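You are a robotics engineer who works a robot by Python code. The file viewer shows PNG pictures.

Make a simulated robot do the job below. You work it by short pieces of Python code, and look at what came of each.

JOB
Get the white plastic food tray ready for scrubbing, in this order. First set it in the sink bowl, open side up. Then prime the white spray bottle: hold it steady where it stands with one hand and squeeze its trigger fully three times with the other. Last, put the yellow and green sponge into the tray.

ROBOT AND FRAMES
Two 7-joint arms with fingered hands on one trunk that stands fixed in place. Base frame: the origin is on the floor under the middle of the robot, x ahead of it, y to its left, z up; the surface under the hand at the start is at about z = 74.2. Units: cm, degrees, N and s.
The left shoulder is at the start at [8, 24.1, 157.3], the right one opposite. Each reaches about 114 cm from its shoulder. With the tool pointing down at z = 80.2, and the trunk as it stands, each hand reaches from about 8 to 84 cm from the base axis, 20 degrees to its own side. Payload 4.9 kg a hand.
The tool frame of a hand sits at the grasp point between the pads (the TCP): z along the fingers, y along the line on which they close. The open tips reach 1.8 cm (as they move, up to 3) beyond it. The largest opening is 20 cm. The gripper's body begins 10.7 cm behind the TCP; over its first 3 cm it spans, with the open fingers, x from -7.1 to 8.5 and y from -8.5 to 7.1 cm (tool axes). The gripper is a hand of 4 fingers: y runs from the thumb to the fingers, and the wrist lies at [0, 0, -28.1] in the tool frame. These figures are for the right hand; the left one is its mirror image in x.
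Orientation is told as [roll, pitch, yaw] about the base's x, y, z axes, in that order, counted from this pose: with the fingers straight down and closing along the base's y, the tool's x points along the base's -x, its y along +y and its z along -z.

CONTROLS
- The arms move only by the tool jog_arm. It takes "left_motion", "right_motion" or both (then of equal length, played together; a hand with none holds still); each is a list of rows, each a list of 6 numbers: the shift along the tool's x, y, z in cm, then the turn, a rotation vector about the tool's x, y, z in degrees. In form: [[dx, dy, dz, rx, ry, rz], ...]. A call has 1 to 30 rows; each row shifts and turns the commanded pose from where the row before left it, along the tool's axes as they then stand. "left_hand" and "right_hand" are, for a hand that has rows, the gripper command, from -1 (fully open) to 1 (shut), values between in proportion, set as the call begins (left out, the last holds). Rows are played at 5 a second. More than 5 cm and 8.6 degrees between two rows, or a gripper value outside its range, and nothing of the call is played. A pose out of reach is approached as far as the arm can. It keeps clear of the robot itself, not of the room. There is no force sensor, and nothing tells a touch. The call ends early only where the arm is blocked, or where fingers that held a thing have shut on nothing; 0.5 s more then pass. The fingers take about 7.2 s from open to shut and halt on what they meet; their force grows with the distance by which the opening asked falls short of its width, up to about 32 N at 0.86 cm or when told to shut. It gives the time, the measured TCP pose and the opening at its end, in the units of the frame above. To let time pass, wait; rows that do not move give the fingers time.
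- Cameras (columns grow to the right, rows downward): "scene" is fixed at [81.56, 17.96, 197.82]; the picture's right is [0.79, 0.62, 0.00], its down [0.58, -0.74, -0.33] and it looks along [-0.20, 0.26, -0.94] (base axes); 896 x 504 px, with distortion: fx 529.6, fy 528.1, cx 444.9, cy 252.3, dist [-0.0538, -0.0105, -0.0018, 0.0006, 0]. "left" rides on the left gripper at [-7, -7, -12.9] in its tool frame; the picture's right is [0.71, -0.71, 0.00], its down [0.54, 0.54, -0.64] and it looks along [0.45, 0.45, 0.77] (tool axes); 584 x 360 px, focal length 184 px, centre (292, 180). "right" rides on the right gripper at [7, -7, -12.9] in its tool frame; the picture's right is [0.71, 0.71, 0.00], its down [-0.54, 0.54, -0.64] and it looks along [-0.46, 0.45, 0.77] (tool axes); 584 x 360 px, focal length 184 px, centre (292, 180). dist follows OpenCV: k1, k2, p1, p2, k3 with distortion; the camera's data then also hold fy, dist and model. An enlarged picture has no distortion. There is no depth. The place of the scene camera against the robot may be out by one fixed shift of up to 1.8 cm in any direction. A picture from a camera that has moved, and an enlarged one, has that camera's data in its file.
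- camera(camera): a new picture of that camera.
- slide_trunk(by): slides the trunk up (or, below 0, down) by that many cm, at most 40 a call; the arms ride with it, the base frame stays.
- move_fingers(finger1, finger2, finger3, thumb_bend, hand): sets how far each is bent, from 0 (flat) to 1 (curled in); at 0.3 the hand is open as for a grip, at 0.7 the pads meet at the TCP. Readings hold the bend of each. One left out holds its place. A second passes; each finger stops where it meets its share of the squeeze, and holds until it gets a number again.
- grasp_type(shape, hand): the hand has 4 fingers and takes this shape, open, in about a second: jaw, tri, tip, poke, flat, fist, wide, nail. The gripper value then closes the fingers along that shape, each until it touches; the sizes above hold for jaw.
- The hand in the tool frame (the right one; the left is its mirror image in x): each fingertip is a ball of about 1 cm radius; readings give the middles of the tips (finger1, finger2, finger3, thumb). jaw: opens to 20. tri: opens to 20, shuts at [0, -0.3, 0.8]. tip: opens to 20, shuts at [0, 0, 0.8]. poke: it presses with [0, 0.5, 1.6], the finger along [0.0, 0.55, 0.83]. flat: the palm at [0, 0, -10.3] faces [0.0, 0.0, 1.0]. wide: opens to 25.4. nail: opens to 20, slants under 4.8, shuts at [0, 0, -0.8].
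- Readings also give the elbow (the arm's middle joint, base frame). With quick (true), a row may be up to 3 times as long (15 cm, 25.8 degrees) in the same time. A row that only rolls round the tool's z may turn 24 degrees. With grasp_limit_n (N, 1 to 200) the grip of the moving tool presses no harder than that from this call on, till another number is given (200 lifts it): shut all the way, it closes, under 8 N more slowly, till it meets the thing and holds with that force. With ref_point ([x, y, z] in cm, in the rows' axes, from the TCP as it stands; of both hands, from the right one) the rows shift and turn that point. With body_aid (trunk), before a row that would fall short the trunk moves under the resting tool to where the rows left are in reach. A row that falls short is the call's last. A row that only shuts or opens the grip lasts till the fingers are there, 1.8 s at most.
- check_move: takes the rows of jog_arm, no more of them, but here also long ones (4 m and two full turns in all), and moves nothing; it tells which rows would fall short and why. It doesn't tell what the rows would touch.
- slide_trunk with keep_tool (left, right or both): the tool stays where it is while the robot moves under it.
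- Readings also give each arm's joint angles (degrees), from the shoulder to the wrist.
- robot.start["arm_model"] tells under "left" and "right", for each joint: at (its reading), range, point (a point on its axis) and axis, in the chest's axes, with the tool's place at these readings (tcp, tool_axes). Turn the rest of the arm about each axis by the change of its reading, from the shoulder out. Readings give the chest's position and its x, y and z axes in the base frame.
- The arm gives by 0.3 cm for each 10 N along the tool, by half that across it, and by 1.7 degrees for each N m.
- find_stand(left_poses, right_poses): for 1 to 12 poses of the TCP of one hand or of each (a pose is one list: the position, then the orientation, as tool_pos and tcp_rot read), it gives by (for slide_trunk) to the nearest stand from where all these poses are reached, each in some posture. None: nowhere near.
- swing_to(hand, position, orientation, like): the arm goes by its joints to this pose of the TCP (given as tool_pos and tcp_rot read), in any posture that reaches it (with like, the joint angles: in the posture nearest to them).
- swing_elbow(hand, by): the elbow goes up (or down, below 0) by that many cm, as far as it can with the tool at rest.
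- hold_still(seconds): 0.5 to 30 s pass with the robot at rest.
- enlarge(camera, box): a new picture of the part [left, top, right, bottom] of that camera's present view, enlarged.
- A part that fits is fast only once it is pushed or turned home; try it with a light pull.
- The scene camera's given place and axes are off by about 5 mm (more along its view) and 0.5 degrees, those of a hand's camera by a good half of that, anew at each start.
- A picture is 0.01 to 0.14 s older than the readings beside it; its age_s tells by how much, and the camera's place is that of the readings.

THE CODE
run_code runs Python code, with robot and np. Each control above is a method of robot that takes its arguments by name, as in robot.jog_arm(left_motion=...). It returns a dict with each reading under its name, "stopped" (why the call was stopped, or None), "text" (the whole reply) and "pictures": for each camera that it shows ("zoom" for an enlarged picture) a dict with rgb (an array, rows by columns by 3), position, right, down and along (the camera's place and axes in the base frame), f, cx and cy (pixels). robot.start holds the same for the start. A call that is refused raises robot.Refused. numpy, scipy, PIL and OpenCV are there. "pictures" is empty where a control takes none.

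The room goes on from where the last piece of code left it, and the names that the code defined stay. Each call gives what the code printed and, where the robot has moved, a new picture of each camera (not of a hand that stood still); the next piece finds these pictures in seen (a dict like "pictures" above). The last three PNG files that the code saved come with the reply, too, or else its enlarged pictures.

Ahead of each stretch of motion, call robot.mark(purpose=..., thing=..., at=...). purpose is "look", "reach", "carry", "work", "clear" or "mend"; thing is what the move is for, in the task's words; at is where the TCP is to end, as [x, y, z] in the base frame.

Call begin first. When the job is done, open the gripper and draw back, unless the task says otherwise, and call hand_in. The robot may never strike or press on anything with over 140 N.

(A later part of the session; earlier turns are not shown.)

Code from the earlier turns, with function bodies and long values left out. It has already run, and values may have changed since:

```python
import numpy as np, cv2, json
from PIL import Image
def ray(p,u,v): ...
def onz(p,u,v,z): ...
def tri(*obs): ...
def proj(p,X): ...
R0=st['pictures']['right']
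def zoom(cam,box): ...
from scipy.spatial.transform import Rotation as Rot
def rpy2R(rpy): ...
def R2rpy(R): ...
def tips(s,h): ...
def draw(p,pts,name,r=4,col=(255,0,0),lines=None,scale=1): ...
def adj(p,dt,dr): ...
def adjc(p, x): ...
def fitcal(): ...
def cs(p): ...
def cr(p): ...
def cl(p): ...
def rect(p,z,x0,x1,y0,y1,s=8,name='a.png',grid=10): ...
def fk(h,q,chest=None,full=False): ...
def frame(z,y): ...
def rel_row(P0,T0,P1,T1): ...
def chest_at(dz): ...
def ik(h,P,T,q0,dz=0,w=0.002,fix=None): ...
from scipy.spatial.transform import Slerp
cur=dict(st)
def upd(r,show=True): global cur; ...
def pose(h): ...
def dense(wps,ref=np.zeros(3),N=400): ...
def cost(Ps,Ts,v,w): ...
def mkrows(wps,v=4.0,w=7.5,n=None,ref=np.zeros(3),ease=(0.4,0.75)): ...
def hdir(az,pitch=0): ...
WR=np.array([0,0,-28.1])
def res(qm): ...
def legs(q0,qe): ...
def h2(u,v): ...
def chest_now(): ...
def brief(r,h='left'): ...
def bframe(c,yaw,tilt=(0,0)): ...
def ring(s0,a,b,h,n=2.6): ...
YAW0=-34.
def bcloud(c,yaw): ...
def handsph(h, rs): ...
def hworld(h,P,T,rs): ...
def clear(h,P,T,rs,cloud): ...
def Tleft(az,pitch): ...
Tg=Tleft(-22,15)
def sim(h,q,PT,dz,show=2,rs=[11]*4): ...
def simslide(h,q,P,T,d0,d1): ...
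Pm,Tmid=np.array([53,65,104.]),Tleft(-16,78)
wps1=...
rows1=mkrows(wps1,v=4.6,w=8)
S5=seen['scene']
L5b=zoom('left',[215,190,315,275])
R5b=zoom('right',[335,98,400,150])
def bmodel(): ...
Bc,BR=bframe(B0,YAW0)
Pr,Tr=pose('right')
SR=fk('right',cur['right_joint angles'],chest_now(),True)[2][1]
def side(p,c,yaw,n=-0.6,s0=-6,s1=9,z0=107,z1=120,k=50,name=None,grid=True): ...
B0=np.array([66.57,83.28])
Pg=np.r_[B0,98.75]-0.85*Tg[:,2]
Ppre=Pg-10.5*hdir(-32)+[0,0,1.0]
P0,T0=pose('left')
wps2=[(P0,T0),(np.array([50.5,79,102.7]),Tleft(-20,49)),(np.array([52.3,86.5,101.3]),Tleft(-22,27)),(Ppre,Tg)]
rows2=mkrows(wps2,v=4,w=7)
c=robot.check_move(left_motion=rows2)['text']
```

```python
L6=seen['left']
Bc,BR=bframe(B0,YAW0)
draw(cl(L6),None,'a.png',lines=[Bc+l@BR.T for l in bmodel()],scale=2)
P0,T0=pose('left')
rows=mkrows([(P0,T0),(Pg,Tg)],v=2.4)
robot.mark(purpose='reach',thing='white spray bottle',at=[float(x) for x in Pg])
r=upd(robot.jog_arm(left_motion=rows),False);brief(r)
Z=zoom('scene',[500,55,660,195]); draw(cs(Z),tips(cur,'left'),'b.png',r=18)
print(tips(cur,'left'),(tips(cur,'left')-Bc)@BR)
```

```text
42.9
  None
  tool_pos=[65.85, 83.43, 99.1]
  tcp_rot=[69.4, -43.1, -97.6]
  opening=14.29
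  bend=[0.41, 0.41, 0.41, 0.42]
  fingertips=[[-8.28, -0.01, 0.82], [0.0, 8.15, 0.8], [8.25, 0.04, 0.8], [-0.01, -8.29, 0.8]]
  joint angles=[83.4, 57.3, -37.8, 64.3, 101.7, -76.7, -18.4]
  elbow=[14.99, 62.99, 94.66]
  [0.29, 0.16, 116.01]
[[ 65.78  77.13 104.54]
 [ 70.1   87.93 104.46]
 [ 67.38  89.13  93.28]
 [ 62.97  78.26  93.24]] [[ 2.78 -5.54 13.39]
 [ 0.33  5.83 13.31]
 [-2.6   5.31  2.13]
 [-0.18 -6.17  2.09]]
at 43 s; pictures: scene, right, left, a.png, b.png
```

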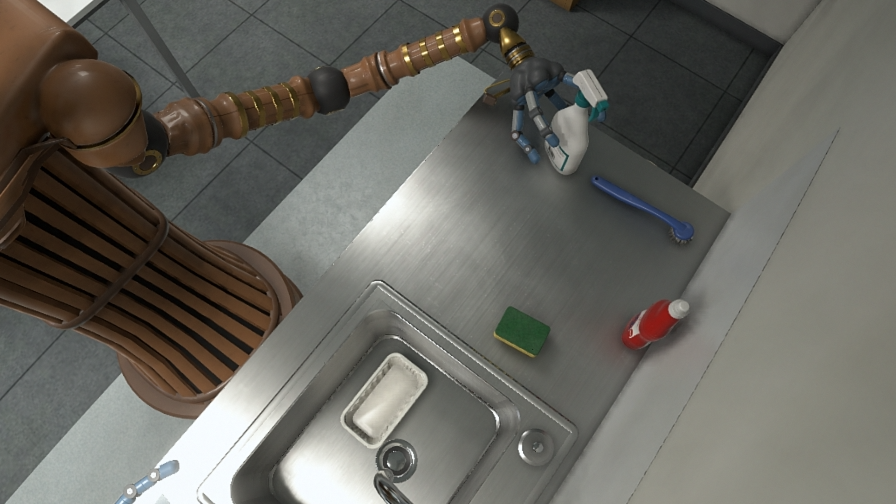

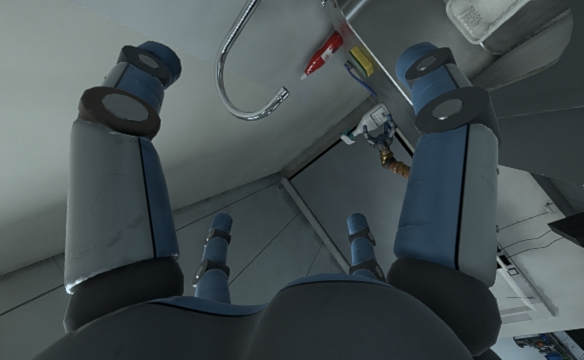

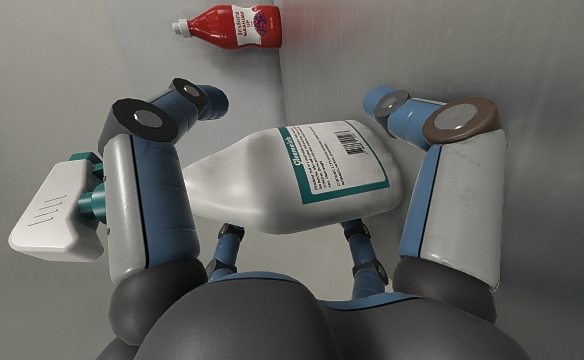

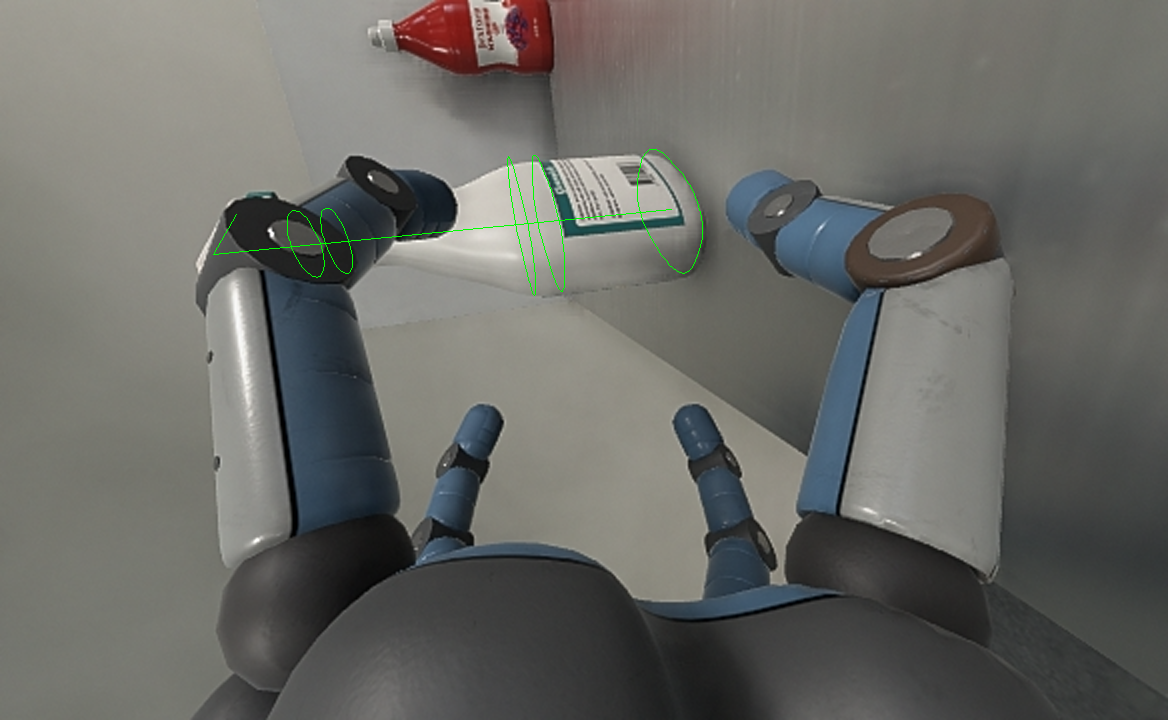

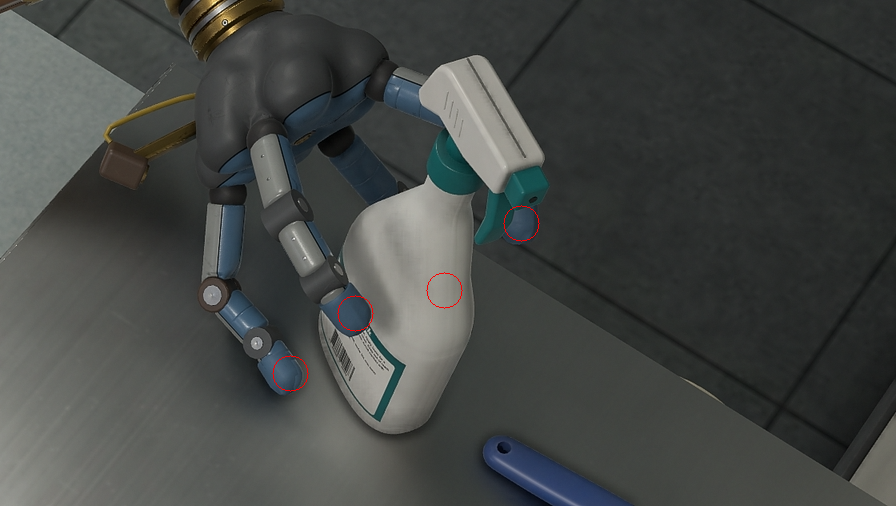

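```python
L7=seen['left']
robot.mark(purpose='reach',thing='white spray bottle',at=[float(x) for x in Pg])
r=upd(robot.jog_arm(left_motion=[[0]*6],left_hand=1,grasp_limit_n=28),False);brief(r)
Z8=zoom('scene',[500,55,660,195]); draw(cs(Z8),tips(cur,'left'),'b.png',r=18,lines=[Bc+l@BR.T for l in bmodel()])
print((tips(cur,'left')-Bc)@BR)
```

```text
46.4
  None
  tool_pos=[65.88, 83.54, 99.19]
  tcp_rot=[69.7, -43.1, -97.9]
  opening=7.72
  bend=[0.57, 0.55, 0.53, 0.56]
  fingertips=[[-4.29, -0.22, 0.59], [0.24, 4.89, 0.67], [5.16, 0.47, 0.59], [0.01, -4.3, 0.7]]
  joint angles=[83.3, 57.4, -37.7, 64.1, 101.8, -76.7, -18.5]
  elbow=[14.91, 62.88, 94.67]
  [0.28, 0.11, 116.01]
[[ 1.21 -3.03 10.67]
 [-0.02  3.68 11.06]
 [-1.8   3.67  4.69]
 [-0.19 -3.15  4.91]]
at 46 s; pictures: scene, right, left, b.png
```

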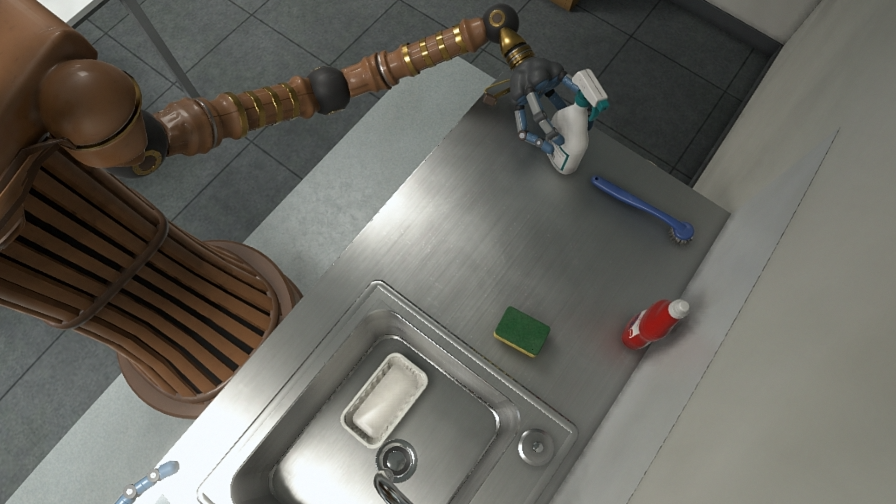

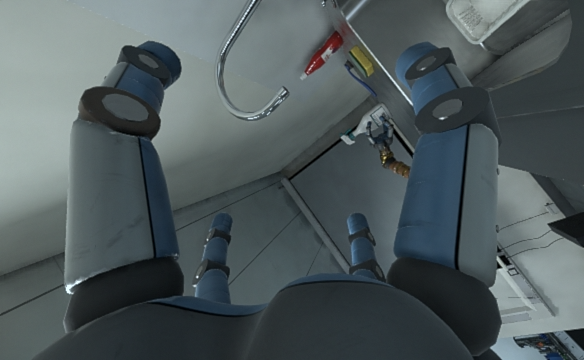

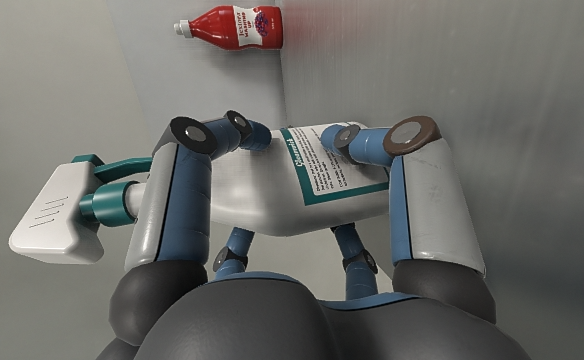

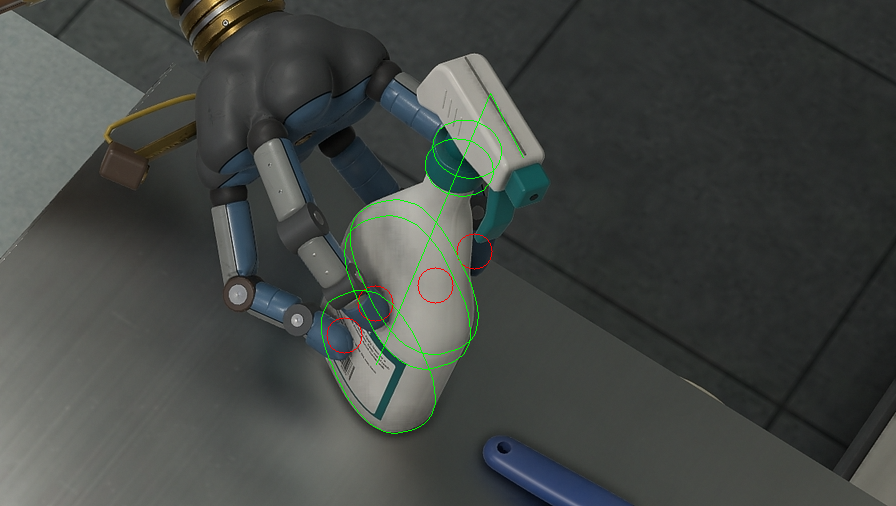

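```python
L8=seen['left']; Pg0,Tg0=pose('left')
U=np.r_[B0-SR[:2],0];U/=np.linalg.norm(U)
TH=np.array([0,-11.0,0.86])
def ballpos(c,yaw,s,z,n=0): return np.r_[c,z]+s*hdir(yaw)+n*hdir(yaw+90)
def Tright(X,phi,psi):
    d=X-SR; d/=np.linalg.norm(d)
    T=frame(d,np.cross([0,0,1],d))
    return T@Rot.from_euler('z',psi,degrees=True).as_matrix()@Rot.from_euler('x',-phi,degrees=True).as_matrix()
def leftpose(c,turn):
    Rt=Rot.from_euler('z',turn,degrees=True).as_matrix(); return np.r_[c,0]+Rt@(Pg0-np.r_[B0,0]),Rt@Tg0
for sh,turn in((0,0),(3,-25),(3.5,-25),(4,-20),(4,-24),(4.3,-21)):
    c=B0-sh*U[:2]; print(sh,turn,[round(np.linalg.norm(ballpos(c,YAW0+turn,s,112.1)-SR),2) for s in(5.65,3.9,2.9)])
B1=B0-4.1*U[:2];TURN=-23
Pg1,Tg1=leftpose(B1,TURN); lc,lr=hworld('left',Pg1,Tg1,[5.2]*4); BC1=bcloud(B1,YAW0+TURN)
for phi in(14,18):
  for psi in(0,15,30):
    for rs in([11,11,11,11],[2.5,2.5,2.5,11]):
        X=ballpos(B1,YAW0+TURN,3.2,112.1); T=Tright(X,phi,psi); P=X-T@TH
        c,r_=hworld('right',P,T,rs)
        dl=(np.linalg.norm(c[:,None]-lc[None],axis=2)-r_[:,None]-lr[None]).min()
        db=(np.linalg.norm(c[:45,None]-BC1[None],axis=2).min(1)-r_[:45]).min()
        print(phi,psi,rs[0],P,'wrist',round(np.linalg.norm(P+T@WR-SR),2),'left',round(dl,1),'bottle',round(db,1))
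Pr,Tr=pose('right')
X=ballpos(B1,YAW0+TURN,3.0,112.1); T=Tright(X,17,15); P=X-T@TH
rows=mkrows([(Pr,Tr),(np.array([57,30,113]),Slerp([0,1],Rot.from_matrix([Tr,T]))(0.5).as_matrix()),(P-8*U+3*hdir(-30),T),(P,T)],v=4.6)
print(len(rows),robot.check_move(right_motion=rows)['text'])
print(robot.check_move(right_motion=rows,left_motion=mkrows([(Pg0,Tg0),(Pg1,Tg1)],n=len(rows)))['text'])
```

```text
0 0 [np.float64(122.12), np.float64(122.21), np.float64(122.28)]
3 -25 [np.float64(116.77), np.float64(117.6), np.float64(118.08)]
3.5 -25 [np.float64(116.27), np.float64(117.1), np.float64(117.58)]
4 -20 [np.float64(116.22), np.float64(116.9), np.float64(117.3)]
4 -24 [np.float64(115.86), np.float64(116.66), np.float64(117.12)]
4.3 -21 [np.float64(115.83), np.float64(116.54), np.float64(116.96)]
14 0 11 [ 55.54  79.24 112.22] wrist 86.25 left 2.3 bottle 4.0
14 0 2.5 [ 55.54  79.24 112.22] wrist 86.25 left -1.1 bottle 4.8
14 15 11 [ 55.89  79.15 114.93] wrist 86.25 left 0.4 bottle 6.3
14 15 2.5 [ 55.89  79.15 114.93] wrist 86.25 left 0.6 bottle 4.1
14 30 11 [ 56.84  78.7  117.45] wrist 86.25 left 0.3 bottle 7.9
14 30 2.5 [ 56.84  78.7  117.45] wrist 86.25 left 2.8 bottle 3.6
18 0 11 [ 55.41  78.48 112.25] wrist 86.0 left 2.4 bottle 4.4
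18 0 2.5 [ 55.41  78.48 112.25] wrist 86.0 left -0.6 bottle 5.3
18 15 11 [ 55.75  78.39 114.89] wrist 86.0 left 0.8 bottle 6.6
18 15 2.5 [ 55.75  78.39 114.89] wrist 86.0 left 1.0 bottle 4.7
18 30 11 [ 56.68  77.95 117.34] wrist 86.0 left 0.7 bottle 7.9
18 30 2.5 [ 56.68  77.95 117.34] wrist 86.0 left 2.9 bottle 4.1
23 every row is in reach
right fingertips at the last pose, as now bent (base frame): [[53.4, 80.5, 104.4], [45.7, 81.7, 117.7], [58.6, 78.2, 125.4], [66.4, 76.9, 112.1]]
every row is in reach
left fingertips at the last pose, as now bent (base frame): [[62.7, 76.9, 101.7], [67.7, 81.7, 102.0], [66.6, 83.2, 95.6], [61.8, 78.0, 95.9]]
right fingertips at the last pose, as now bent (base frame): [[53.4, 80.5, 104.4], [45.7, 81.7, 117.7], [58.6, 78.2, 125.4], [66.4, 76.9, 112.1]]
at 46 s; pictures: scene
```

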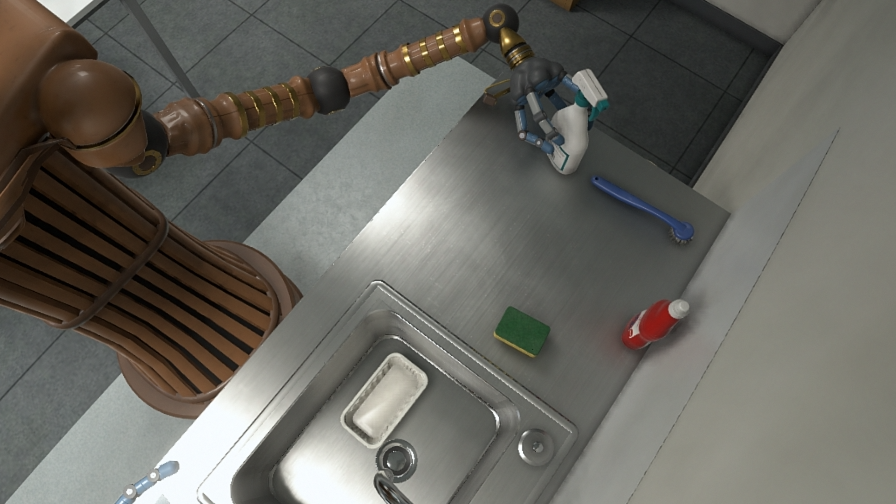

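```python
YAW1=YAW0+TURN
Tp=Tright(ballpos(B1,YAW1,4.2,112.1),18,15)
Xso=ballpos(B1,YAW1,8.2,112.2,n=-3.5); Pso=Xso-Tp@TH
sl=Slerp([0,1],Rot.from_matrix([Tr,Tp]))
rowsR=mkrows([(Pr,Tr),(np.array([56,25,113]),sl(0.45).as_matrix()),(np.array([54,58,114.8]),sl(0.92).as_matrix()),(Pso,Tp)],v=4.4,ease=(0.3,0.55,0.8))
q=np.array(cur['right_joint angles'])
for i,(P,T) in enumerate(zip(*mkrows.last)):
    q,e=ik('right',P-[0.3,0.1,-0.4],T,q,dz=-41.3)
    if i%3==0 or i==len(rowsR): print(P,q.round(),round(e,2),fk('right',q,chest_at(-41.3),True)[2][3].round(),(P+T@TH))
rowsL=mkrows([(Pg0,Tg0),(Pg1,Tg1)],n=12,ref=[0,0,0.85]); rowsL=rowsL+[[0.]*6]*(len(rowsR)-12)
c=robot.check_move(right_motion=rowsR,left_motion=rowsL)['text'];print(c)
if c.startswith('every'):
    robot.mark(purpose='reach',thing="white spray bottle's trigger",at=[float(x) for x in ballpos(B1,YAW1,6,112.2)-Tp@TH])
    r=upd(robot.move_fingers(finger1=0.64,finger2=0.64,finger3=0.64,hand='right'),False);brief(r,'right')
    r=upd(robot.jog_arm(right_motion=rowsR,left_motion=rowsL))
```

```text
[ 60.7  -17.02 109.88] [  86.   92. -100.  136.   49.   10.  -56.] 0.0 [ 15. -69. 117.] [ 70.21 -22.61 109.84]
[ 59.76 -10.14 110.46] [ 80.  81. -95. 139.  48.  -4. -56.] 0.0 [ 19. -67. 109.] [ 69.42 -15.45 110.2 ]
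[ 58.2    2.4  111.44] [ 63.  66. -86. 142.  38. -26. -51.] 0.0 [ 30. -59.  98.] [ 68.11  -2.4  110.8 ]
[ 56.87  14.98 112.34] [ 42.  59. -80. 138.  27. -39. -45.] 0.0 [ 40. -47.  94.] [ 66.99  10.71 111.32]
[ 55.79  27.58 113.16] [ 21.  58. -74. 129.  20. -43. -40.] 0.0 [ 45. -34.  93.] [ 66.1   23.9  111.74]
[ 54.78  40.19 114.  ] [  4.  60. -70. 116.  17. -41. -36.] 0.0 [ 48. -23.  95.] [ 65.24  37.26 112.08]
[ 54.08  52.83 114.65] [-11.  64. -66.  98.  16. -33. -34.] 0.0 [ 47. -12.  98.] [ 64.63  50.68 112.26]
[ 54.53  65.48 114.93] [-26.  71. -64.  74.  17. -22. -33.] 0.0 [ 45.  -2. 103.] [ 65.1   63.84 112.24]
[ 55.55  72.37 114.99] [-36.  77. -66.  54.  22. -12. -33.] 0.0 [ 41.   5. 108.] [ 66.13  70.9  112.2 ]
every row is in reach
left fingertips at the last pose, as now bent (base frame): [[62.7, 76.9, 101.7], [67.7, 81.7, 102.0], [66.6, 83.2, 95.6], [61.8, 78.0, 95.9]]
right fingertips at the last pose, as now bent (base frame): [[53.3, 74.1, 104.4], [45.6, 75.3, 117.7], [58.4, 71.9, 125.5], [66.3, 70.7, 112.2]]
48.4
  None
  tool_pos=[60.75, -17.23, 109.71]
  tcp_rot=[75.8, -89.8, -20.6]
  opening=9.78
  bend=[0.64, 0.64, 0.64, 0.32]
  fingertips=[[2.56, 0.02, 0.95], [-0.02, 2.48, 0.91], [-2.47, 0.01, 0.84], [0.03, -11.01, 0.88]]
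  joint angles=[86.7, 91.7, -100.7, 135.6, 49.8, 10.5, -56.8]
  elbow=[14.63, -68.21, 116.59]
  [0.34, 0.01, 116.03]
time: 50.9
left_tool_pos: [64.25, 81.35, 99.19]
left_tcp_rot: [69.9, -42.4, -114.6]
left_opening: 7.72
left_shape: jaw
left_bend: [0.57, 0.55, 0.53, 0.56]
left_fingertips: [[-4.28, 0.07, 0.7], [0.24, 4.89, 0.67], [5.22, 0.27, 0.73], [0.01, -4.3, 0.7]]
left_joint angles: [77.8, 64.7, -36.0, 46.7, 109.0, -93.5, -32.6]
left_elbow: [19.2, 64.4, 100.01]
right_tool_pos: [57.35, 12.2, 112.32]
right_tcp_rot: [88.0, -85.3, -26.5]
right_opening: 9.76
right_shape: fingers
right_bend: [0.64, 0.64, 0.64, 0.32]
right_fingertips: [[2.56, 0.02, 0.95], [-0.01, 2.47, 0.8], [-2.51, -0.01, 0.77], [0.03, -11.01, 0.88]]
right_joint angles: [45.8, 57.2, -80.0, 139.3, 31.7, -38.3, -50.1]
right_elbow: [37.18, -48.52, 92.47]
left joints allow a turn about the tool's z of: [140.0, -210.0]
right joints allow a turn about the tool's z of: [270.0, -230.0]
trunk travel left (down, up): [-17.9, 66.1]
chest position: [0.24, 0.19, 116.02]
chest axes: [[1.0, -0.0006, -0.0016], [0.0006, 1.0, -0.0021], [0.0016, 0.0021, 1.0]]
stopped in row 10 (right hand): the arm was blocked; the commanded pose is now the measured one
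at 51 s; pictures: scene, right, left
```

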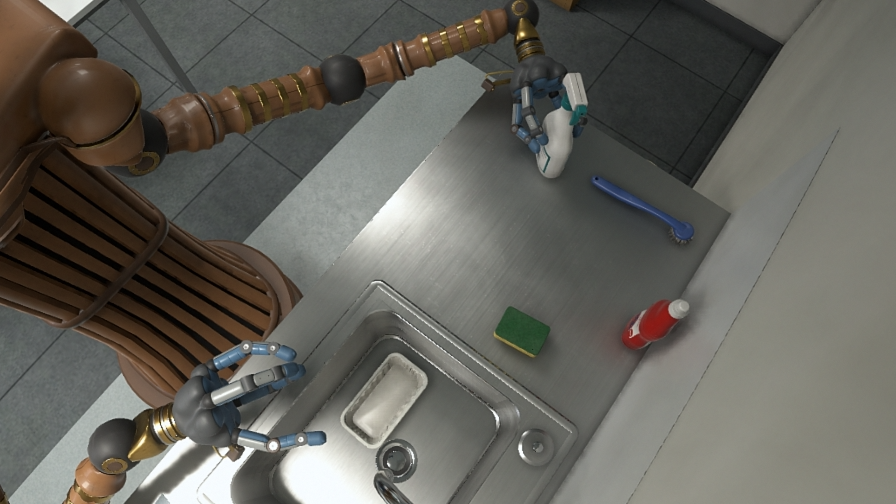

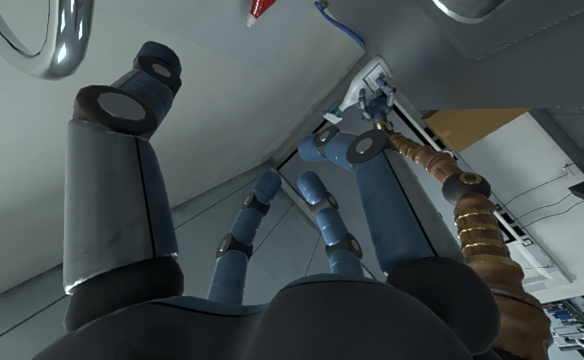

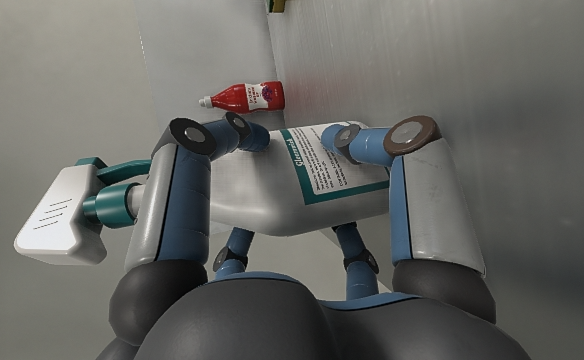

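```python
S9=seen['scene'];L9=seen['left']
d=np.abs(S9['rgb'].astype(int)-S5['rgb'].astype(int)).max(2); Image.fromarray(np.clip(d*3,0,255).astype(np.uint8)).save('a.png')
OFR=np.array(cur['right_tool_pos'])-fk('right',cur['right_joint angles'],chest_at(-41.3))[0]; print(OFR)
def edge_clear(h,q,dz=-41.3):
    pts=fk(h,q,chest_at(dz),True)[2]; seg=np.vstack([np.linspace(pts[1],pts[3],15),np.linspace(pts[3],pts[5],15)])
    return round(float((np.hypot(np.maximum(42.8-seg[:,0],0),np.maximum(seg[:,2]-91.6,0))-5.3).min()),1),pts[3].round(1)
Pr,Tr=pose('right'); q=np.array(cur['right_joint angles']); print(edge_clear('right',q))
for q2 in (60,63,68,75,85,95,100):
    q,e=ik('right',Pr-OFR,Tr,q,dz=-41.3,fix={1:q2}); print(q.round(),edge_clear('right',q))
sl=Slerp([0,1],Rot.from_matrix([Tr,Tp]))
rowsR=mkrows([(Pr,Tr),(np.array([54.5,57,114.8]),sl(0.88).as_matrix()),(Pso,Tp)],v=4.0,ease=(0.3,0.55,0.8))
for i,(P,T) in enumerate(zip(*mkrows.last)):
    q,e=ik('right',P-OFR,T,q,dz=-41.3)
    if i%2==0 or i==len(rowsR): print(P,q.round(),round(e,2),edge_clear('right',q))
```

```text
[0.26 0.16 0.02]
(0.2, array([ 37.3, -48.5,  92.4]))
[ 46.  60. -82. 139.  29. -37. -46.] (0.3, array([ 37.9, -49.5,  94.2]))
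[ 47.  63. -83. 139.  26. -36. -41.] (1.1, array([ 38.4, -50.5,  96.2]))
[ 47.  68. -86. 139.  21. -33. -32.] (3.5, array([ 39.2, -51.8,  99.6]))
[ 48.  75. -89. 139.  11. -31. -19.] (7.9, array([ 40.1, -53.2, 104.5]))
[ 47.  85. -94. 139.  -4. -31.   2.] (15.0, array([ 41.1, -54. , 111.9]))
[ 46.  95. -99. 139. -18. -33.  22.] (15.5, array([ 41.7, -53.5, 119.3]))
[  45.  100. -101.  139.  -24.  -35.   31.] (15.5, array([ 41.9, -52.7, 123. ]))
[ 57.35  12.2  112.32] [  45.  100. -101.  139.  -24.  -35.   31.] 0.0 (15.5, array([ 41.9, -52.7, 123. ]))
[ 56.85  15.51 112.6 ] [  40.  100. -101.  138.  -22.  -37.   31.] 0.0 (15.7, array([ 44.2, -49.6, 123.4]))
[ 55.97  22.54 113.16] [  30.  101. -101.  134.  -18.  -40.   31.] 0.0 (16.1, array([ 48. , -42.8, 123.7]))
[ 55.28  30.39 113.7 ] [  20.  100. -100.  127.  -16.  -41.   31.] 0.0 (16.5, array([ 50.8, -35.3, 123.5]))
[ 54.84  38.27 114.15] [  10.   99. -100.  118.  -14.  -39.   32.] 0.0 (16.8, array([ 52.2, -28. , 122.7]))
[ 54.6   46.15 114.5 ] [  1.  98. -99. 108. -14. -36.  33.] 0.0 (16.9, array([ 52.4, -20.9, 121.4]))
[ 54.51  54.05 114.74] [ -8.  95. -98.  95. -15. -30.  34.] 0.0 (16.9, array([ 51.5, -13.8, 119.7]))
[ 54.65  61.94 114.89] [-18.  93. -97.  81. -16. -24.  35.] 0.0 (16.8, array([ 49.2,  -6.6, 118. ]))
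[ 55.22  69.03 114.97] [-28.  91. -94.  64. -19. -17.  36.] 0.0 (16.8, array([ 45.6,   0.3, 116.2]))
[ 55.55  72.37 114.99] [-33.  89. -91.  54. -22. -12.  37.] 0.0 (16.8, array([ 43. ,   3.9, 114.9]))
at 51 s; pictures: a.png
```

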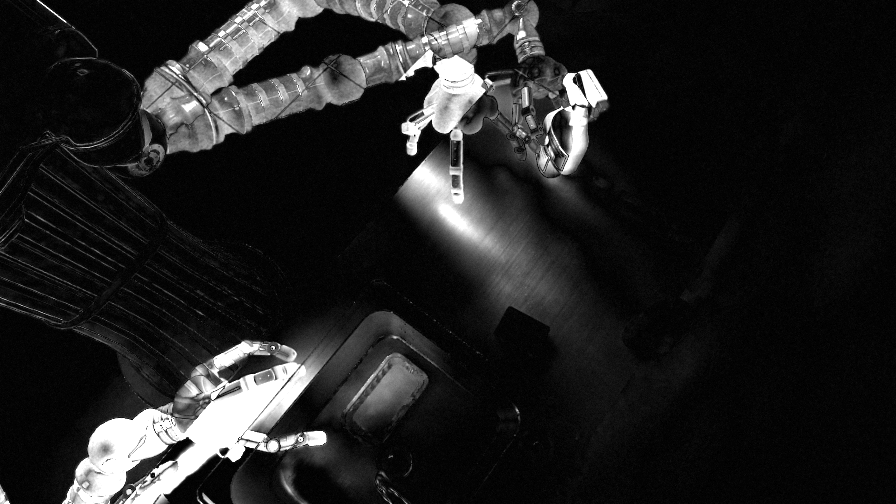

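```python
pts=fk('right',cur['right_joint angles'],chest_now(),True)[2]
ln=[np.array([[42.8,y,91.15] for y in range(-60,60,2)]),np.array([[x,-48,91.15] for x in range(43,105,2)]),np.array([[104.4,y,91.15] for y in range(-80,60,2)])]
ln=[l[((l-R0['position'])@R0['along'])>5] for l in ln]
draw(cr(R0),None,'a.png',lines=ln,scale=2)
for uv in((85,50),(82,82),(0,38),(102,0),(0,135),(60,163)): print(uv,onz(cr(R0),*uv,91.2))
Zc=zoom('scene',[0,360,260,504]); Image.fromarray(Zc['rgb']).save('b.png')
```

```text
(85, 50) [ 70.73 -22.41  91.2 ]
(82, 82) [ 77.45 -21.8   91.2 ]
(0, 38) [ 79.07 -33.13  91.2 ]
(102, 0) [ 61.02 -21.8   91.2 ]
(0, 135) [105.05 -33.35  91.2 ]
(60, 163) [105.28 -22.24  91.2 ]
at 51 s; pictures: a.png, b.png
```

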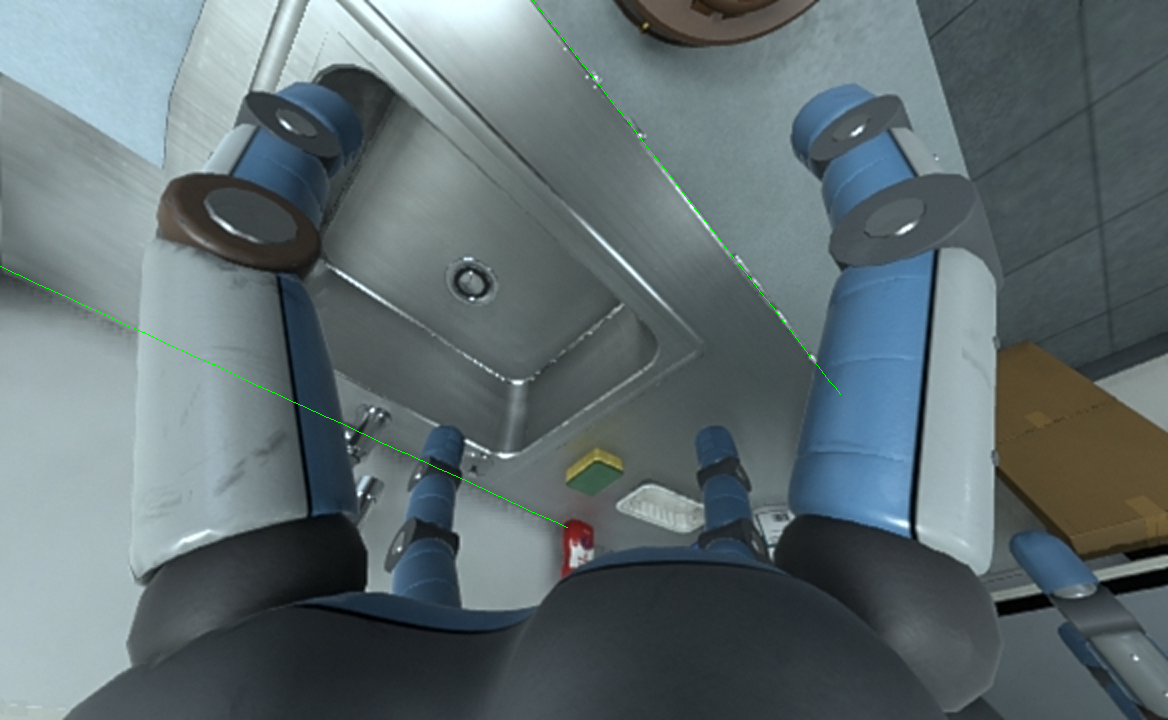

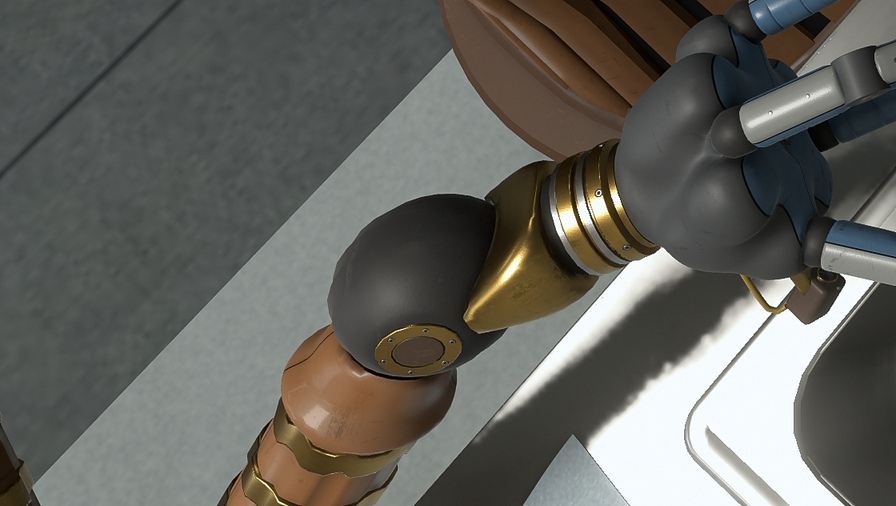

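```python
robot.mark(purpose='mend',thing='right elbow off the counter edge',at=[float(x) for x in Pr])
r=upd(robot.swing_elbow(hand='right',by=28))
```

```text
time: 51.7
left_tool_pos: [64.25, 81.35, 99.18]
left_tcp_rot: [70.0, -42.4, -114.7]
left_opening: 7.72
left_shape: jaw
left_bend: [0.57, 0.55, 0.53, 0.56]
left_fingertips: [[-4.28, 0.07, 0.7], [0.24, 4.89, 0.67], [5.22, 0.27, 0.73], [0.01, -4.3, 0.7]]
left_joint angles: [77.9, 64.5, -36.0, 47.2, 108.9, -93.3, -32.4]
left_elbow: [19.22, 64.56, 100.06]
right_tool_pos: [57.42, 12.29, 112.22]
right_tcp_rot: [88.2, -85.5, -26.6]
right_opening: 9.76
right_shape: fingers
right_bend: [0.64, 0.64, 0.64, 0.32]
right_fingertips: [[2.45, 0.07, 0.71], [-0.01, 2.47, 0.8], [-2.51, -0.01, 0.77], [0.03, -11.01, 0.88]]
right_joint angles: [46.1, 57.6, -80.5, 139.2, 31.2, -37.8, -49.5]
right_elbow: [37.48, -48.92, 92.92]
right hand out of reach, approached as far as the arm can: row 1
trunk travel left (down, up): [-17.9, 66.1]
chest position: [0.19, 0.37, 116.04]
chest axes: [[1.0, 0.0004, -0.0015], [-0.0004, 1.0, -0.0027], [0.0015, 0.0027, 1.0]]
stopped (right hand): the arm was blocked; the commanded pose is now the measured one
at 52 s; pictures: scene
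```

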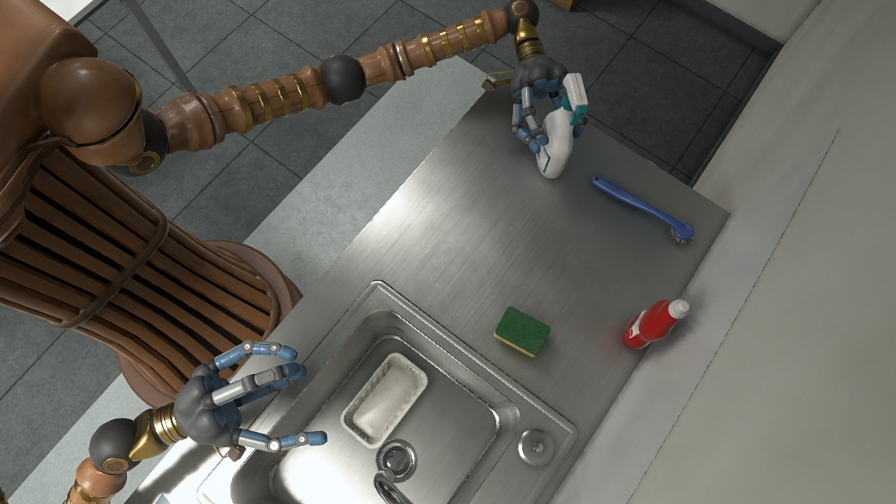

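```python
Pr,Tr=pose('right'); q0=np.array(cur['right_joint angles'])
for dP in ([0,-7,2],[-3,-7,3],[-2,-10,3],[-4,-4,3]):
    q=q0.copy()
    for s in np.linspace(0,1,8)[1:]: q,e=ik('right',Pr+s*np.array(dP)-OFR,Tr,q,dz=-41.3,fix={1:q0[1]+(92-q0[1])*s})
    print(dP,q.round(1))
    for s in (0,0.02,0.05,0.1,0.2,0.5,1):
        qq=q0+(q-q0)*s; print('    ',s,edge_clear('right',qq),fk('right',qq,chest_at(-41.3))[0])
    q=q0.copy(); out=[]
    for s in np.linspace(0,1,6)[1:]: q,e=ik('right',Pr+s*np.array(dP)-OFR,Tr,q,dz=-41.3); out.append(edge_clear('right',q))
    print('  jog',out[0],out[-1],q.round())
```

```text
[0, -7, 2] [ 58.3  92.  -94.  141.6 -11.5 -22.   14.9]
     0 (0.3, array([ 37.3, -48.7,  92.7])) [ 57.2   11.97 112.15]
     0.02 (0.3, array([ 37.4, -49.1,  93.1])) [ 57.33  11.79 112.31]
     0.05 (0.4, array([ 37.5, -49.5,  93.8])) [ 57.52  11.53 112.53]
     0.1 (0.8, array([ 37.7, -50.3,  94.9])) [ 57.79  11.11 112.9 ]
     0.2 (2.2, array([ 37.9, -51.8,  97.2])) [ 58.21  10.3  113.59]
     0.5 (8.6, array([ 37.7, -55.7, 104.5])) [ 58.56   8.2  115.05]
     1 (17.4, array([ 34.9, -60. , 117.3])) [ 57.16   5.13 114.2 ]
  jog (1.0, array([ 36.8, -50.1,  93.5])) (5.7, array([ 33.4, -56. ,  97.3])) [ 57.  64. -81. 142.  42. -31. -52.]
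[-3, -7, 3] [ 59.4  92.  -92.3 146.   -6.7 -25.1  11.1]
     0 (0.3, array([ 37.3, -48.7,  92.7])) [ 57.2   11.97 112.15]
     0.02 (0.3, array([ 37.4, -49.1,  93.1])) [ 57.26  11.78 112.33]
     0.05 (0.5, array([ 37.5, -49.6,  93.8])) [ 57.34  11.5  112.6 ]
     0.1 (0.9, array([ 37.6, -50.4,  94.9])) [ 57.45  11.06 113.02]
     0.2 (2.3, array([ 37.8, -51.9,  97.2])) [ 57.53  10.21 113.82]
     0.5 (8.8, array([ 37.4, -56. , 104.6])) [ 56.97   8.03 115.52]
     1 (18.5, array([ 34.3, -60.5, 117.4])) [ 54.16   5.13 115.2 ]
  jog (1.0, array([ 36.8, -50. ,  93.4])) (5.5, array([ 33.1, -55.7,  96.4])) [ 57.  63. -79. 146.  41. -35. -50.]
[-2, -10, 3] [ 64.2  92.  -92.3 144.9  -8.7 -19.3  13. ]
     0 (0.3, array([ 37.3, -48.7,  92.7])) [ 57.2   11.97 112.15]
     0.02 (0.4, array([ 37.3, -49.1,  93.1])) [ 57.32  11.7  112.38]
     0.05 (0.6, array([ 37.4, -49.7,  93.8])) [ 57.49  11.31 112.71]
     0.1 (1.1, array([ 37.4, -50.6,  94.9])) [ 57.72  10.68 113.24]
     0.2 (2.6, array([ 37.3, -52.4,  97.2])) [ 58.02   9.47 114.21]
     0.5 (9.3, array([ 36. , -57.2, 104.6])) [ 57.81   6.35 116.2 ]
     1 (18.4, array([ 31.1, -62.6, 117.4])) [ 55.16   2.13 115.2 ]
  jog (1.4, array([ 36.4, -50.7,  93.7])) (9.0, array([ 30.5, -59. ,  98.9])) [ 63.  67. -81. 145.  46. -29. -52.]
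[-4, -4, 3] [ 54.2  92.  -92.3 146.6  -5.5 -30.9  10. ]
     0 (0.3, array([ 37.3, -48.7,  92.7])) [ 57.2   11.97 112.15]
     0.02 (0.3, array([ 37.4, -49. ,  93.1])) [ 57.21  11.86 112.29]
     0.05 (0.3, array([ 37.6, -49.4,  93.8])) [ 57.21  11.7  112.49]
     0.1 (0.7, array([ 37.8, -50.1,  94.9])) [ 57.2   11.44 112.81]
     0.2 (1.9, array([ 38.3, -51.4,  97.2])) [ 57.09  10.96 113.43]
     0.5 (8.3, array([ 38.8, -54.6, 104.6])) [ 56.19   9.72 114.86]
     1 (18.6, array([ 37.4, -57.9, 117.4])) [ 53.16   8.13 115.2 ]
  jog (0.6, array([ 37.1, -49.4,  93.1])) (2.5, array([ 35.5, -52.3,  94.6])) [ 51.  60. -78. 147.  36. -41. -47.]
at 52 s; pictures: none, as the robot has not moved
```

```python
robot.mark(purpose='mend',thing='right elbow off the counter edge',at=[float(x) for x in Pr+[0,-5,1.5]])
r=upd(robot.jog_arm(right_motion=mkrows([(Pr,Tr),(Pr+[0,-5,1.5],Tr)],v=2.2)),False);brief(r,'right')
ec=edge_clear('right',r['right_joint angles']);print(ec,r['chest axes'])
if not r['stopped'] and ec[0]>2:
    r=upd(robot.swing_elbow(hand='right',by=round(122-r['right_elbow'][2],1)))
```

```text
53.2
  None
  tool_pos=[57.39, 7.4, 113.65]
  tcp_rot=[88.4, -85.3, -27.0]
  opening=9.76
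  bend=[0.64, 0.64, 0.64, 0.32]
  fingertips=[[2.45, 0.07, 0.71], [-0.01, 2.47, 0.8], [-2.51, -0.01, 0.77], [0.03, -11.01, 0.88]]
  joint angles=[54.0, 62.1, -80.7, 141.5, 38.5, -33.6, -50.6]
  elbow=[34.55, -53.7, 95.88]
  [0.35, 0.16, 116.08]
(3.8, array([ 34.6, -53.9,  95.7])) [[1.0, 0.0, -0.0032], [-0.0001, 1.0, -0.002], [0.0032, 0.002, 1.0]]
time: 55.5
left_tool_pos: [64.47, 81.29, 99.16]
left_tcp_rot: [70.0, -42.3, -114.7]
left_opening: 7.71
left_shape: jaw
left_bend: [0.57, 0.55, 0.53, 0.56]
left_fingertips: [[-4.28, 0.07, 0.7], [0.24, 4.89, 0.67], [5.22, 0.27, 0.73], [0.01, -4.3, 0.7]]
left_joint angles: [78.0, 64.4, -35.9, 47.4, 108.9, -93.3, -32.5]
left_elbow: [18.94, 64.27, 99.67]
right_tool_pos: [57.43, 7.35, 113.57]
right_tcp_rot: [88.9, -85.4, -27.4]
right_opening: 9.76
right_shape: fingers
right_bend: [0.64, 0.64, 0.64, 0.32]
right_fingertips: [[2.45, 0.07, 0.71], [-0.01, 2.47, 0.8], [-2.51, -0.01, 0.77], [0.03, -11.01, 0.88]]
right_joint angles: [54.5, 97.2, -97.5, 141.3, -22.7, -26.8, 28.1]
right_elbow: [37.11, -57.62, 121.3]
trunk travel left (down, up): [-17.9, 66.1]
chest position: [0.39, 0.23, 116.14]
chest axes: [[1.0, 0.0, -0.0031], [0.0, 1.0, -0.0021], [0.0031, 0.0021, 1.0]]
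at 55 s; pictures: scene, right
```

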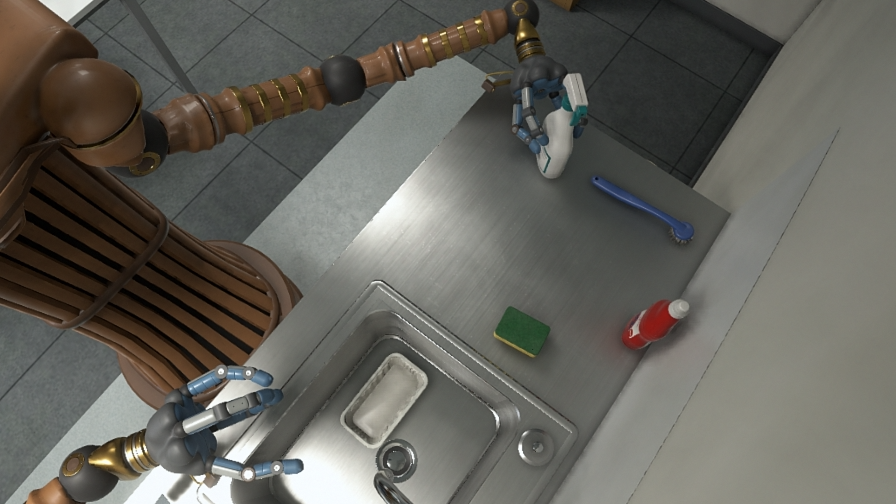

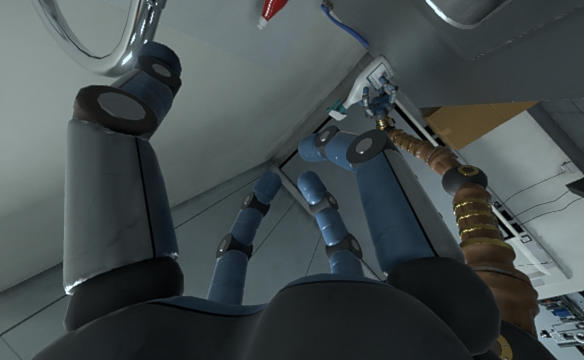

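```python
Z10=zoom('scene',[500,65,640,185]); L10=robot.camera(camera='left')['pictures']['left']
draw(Z10,None,'a.png',scale=2); draw(L10,None,'b.png',scale=3); draw(L7,None,'c.png',scale=3)
Pr,Tr=pose('right'); q=np.array(cur['right_joint angles'])
sl=Slerp([0,1],Rot.from_matrix([Tr,Tp]))
rowsR=mkrows([(Pr,Tr),(np.array([54.5,57,114.9]),sl(0.88).as_matrix()),(Pso,Tp)],v=4.0,ease=(0.3,0.55,0.8))
for i,(P,T) in enumerate(zip(*mkrows.last)):
    q,e=ik('right',P-OFR,T,q,dz=-41.3)
    if i%2==0 or i==len(rowsR): print(P,q.round(),round(e,2),edge_clear('right',q))
```

```text
[ 57.43   7.35 113.57] [ 54.  97. -98. 141. -22. -27.  28.] 0.0 (16.7, array([ 37.2, -57.7, 121.2]))
[ 56.96  10.52 113.7 ] [ 49.  98. -98. 140. -21. -30.  28.] 0.0 (16.8, array([ 40. , -55. , 121.8]))
[ 56.14  17.25 113.97] [ 39.  99. -98. 137. -18. -35.  28.] 0.0 (17.0, array([ 44.9, -48.8, 122.4]))
[ 55.46  24.75 114.23] [ 28.  99. -98. 132. -15. -38.  28.] 0.0 (17.1, array([ 48.9, -41.4, 122.4]))
[ 54.99  32.27 114.45] [ 18.  98. -98. 125. -13. -39.  28.] 0.0 (17.1, array([ 51.3, -34.1, 121.9]))
[ 54.7   39.81 114.64] [  9.  97. -98. 116. -12. -37.  29.] 0.0 (17.2, array([ 52.5, -27. , 121. ]))
[ 54.55  47.34 114.78] [  0.  96. -97. 106. -12. -34.  30.] 0.0 (17.1, array([ 52.5, -20.1, 119.9]))
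[ 54.5   54.88 114.88] [ -9.  94. -96.  94. -13. -29.  31.] 0.0 (17.0, array([ 51.4, -13.3, 118.4]))
[ 54.68  62.42 114.94] [-18.  92. -95.  80. -15. -23.  32.] 0.0 (16.9, array([ 49.1,  -6.2, 117. ]))
[ 55.24  69.18 114.98] [-28.  89. -93.  64. -17. -16.  33.] 0.0 (16.8, array([ 45.5,   0.4, 115.5]))
[ 55.55  72.37 114.99] [-33.  88. -90.  54. -20. -11.  33.] 0.0 (16.8, array([ 43. ,   3.9, 114.5]))
at 55 s; pictures: a.png, b.png, c.png
```

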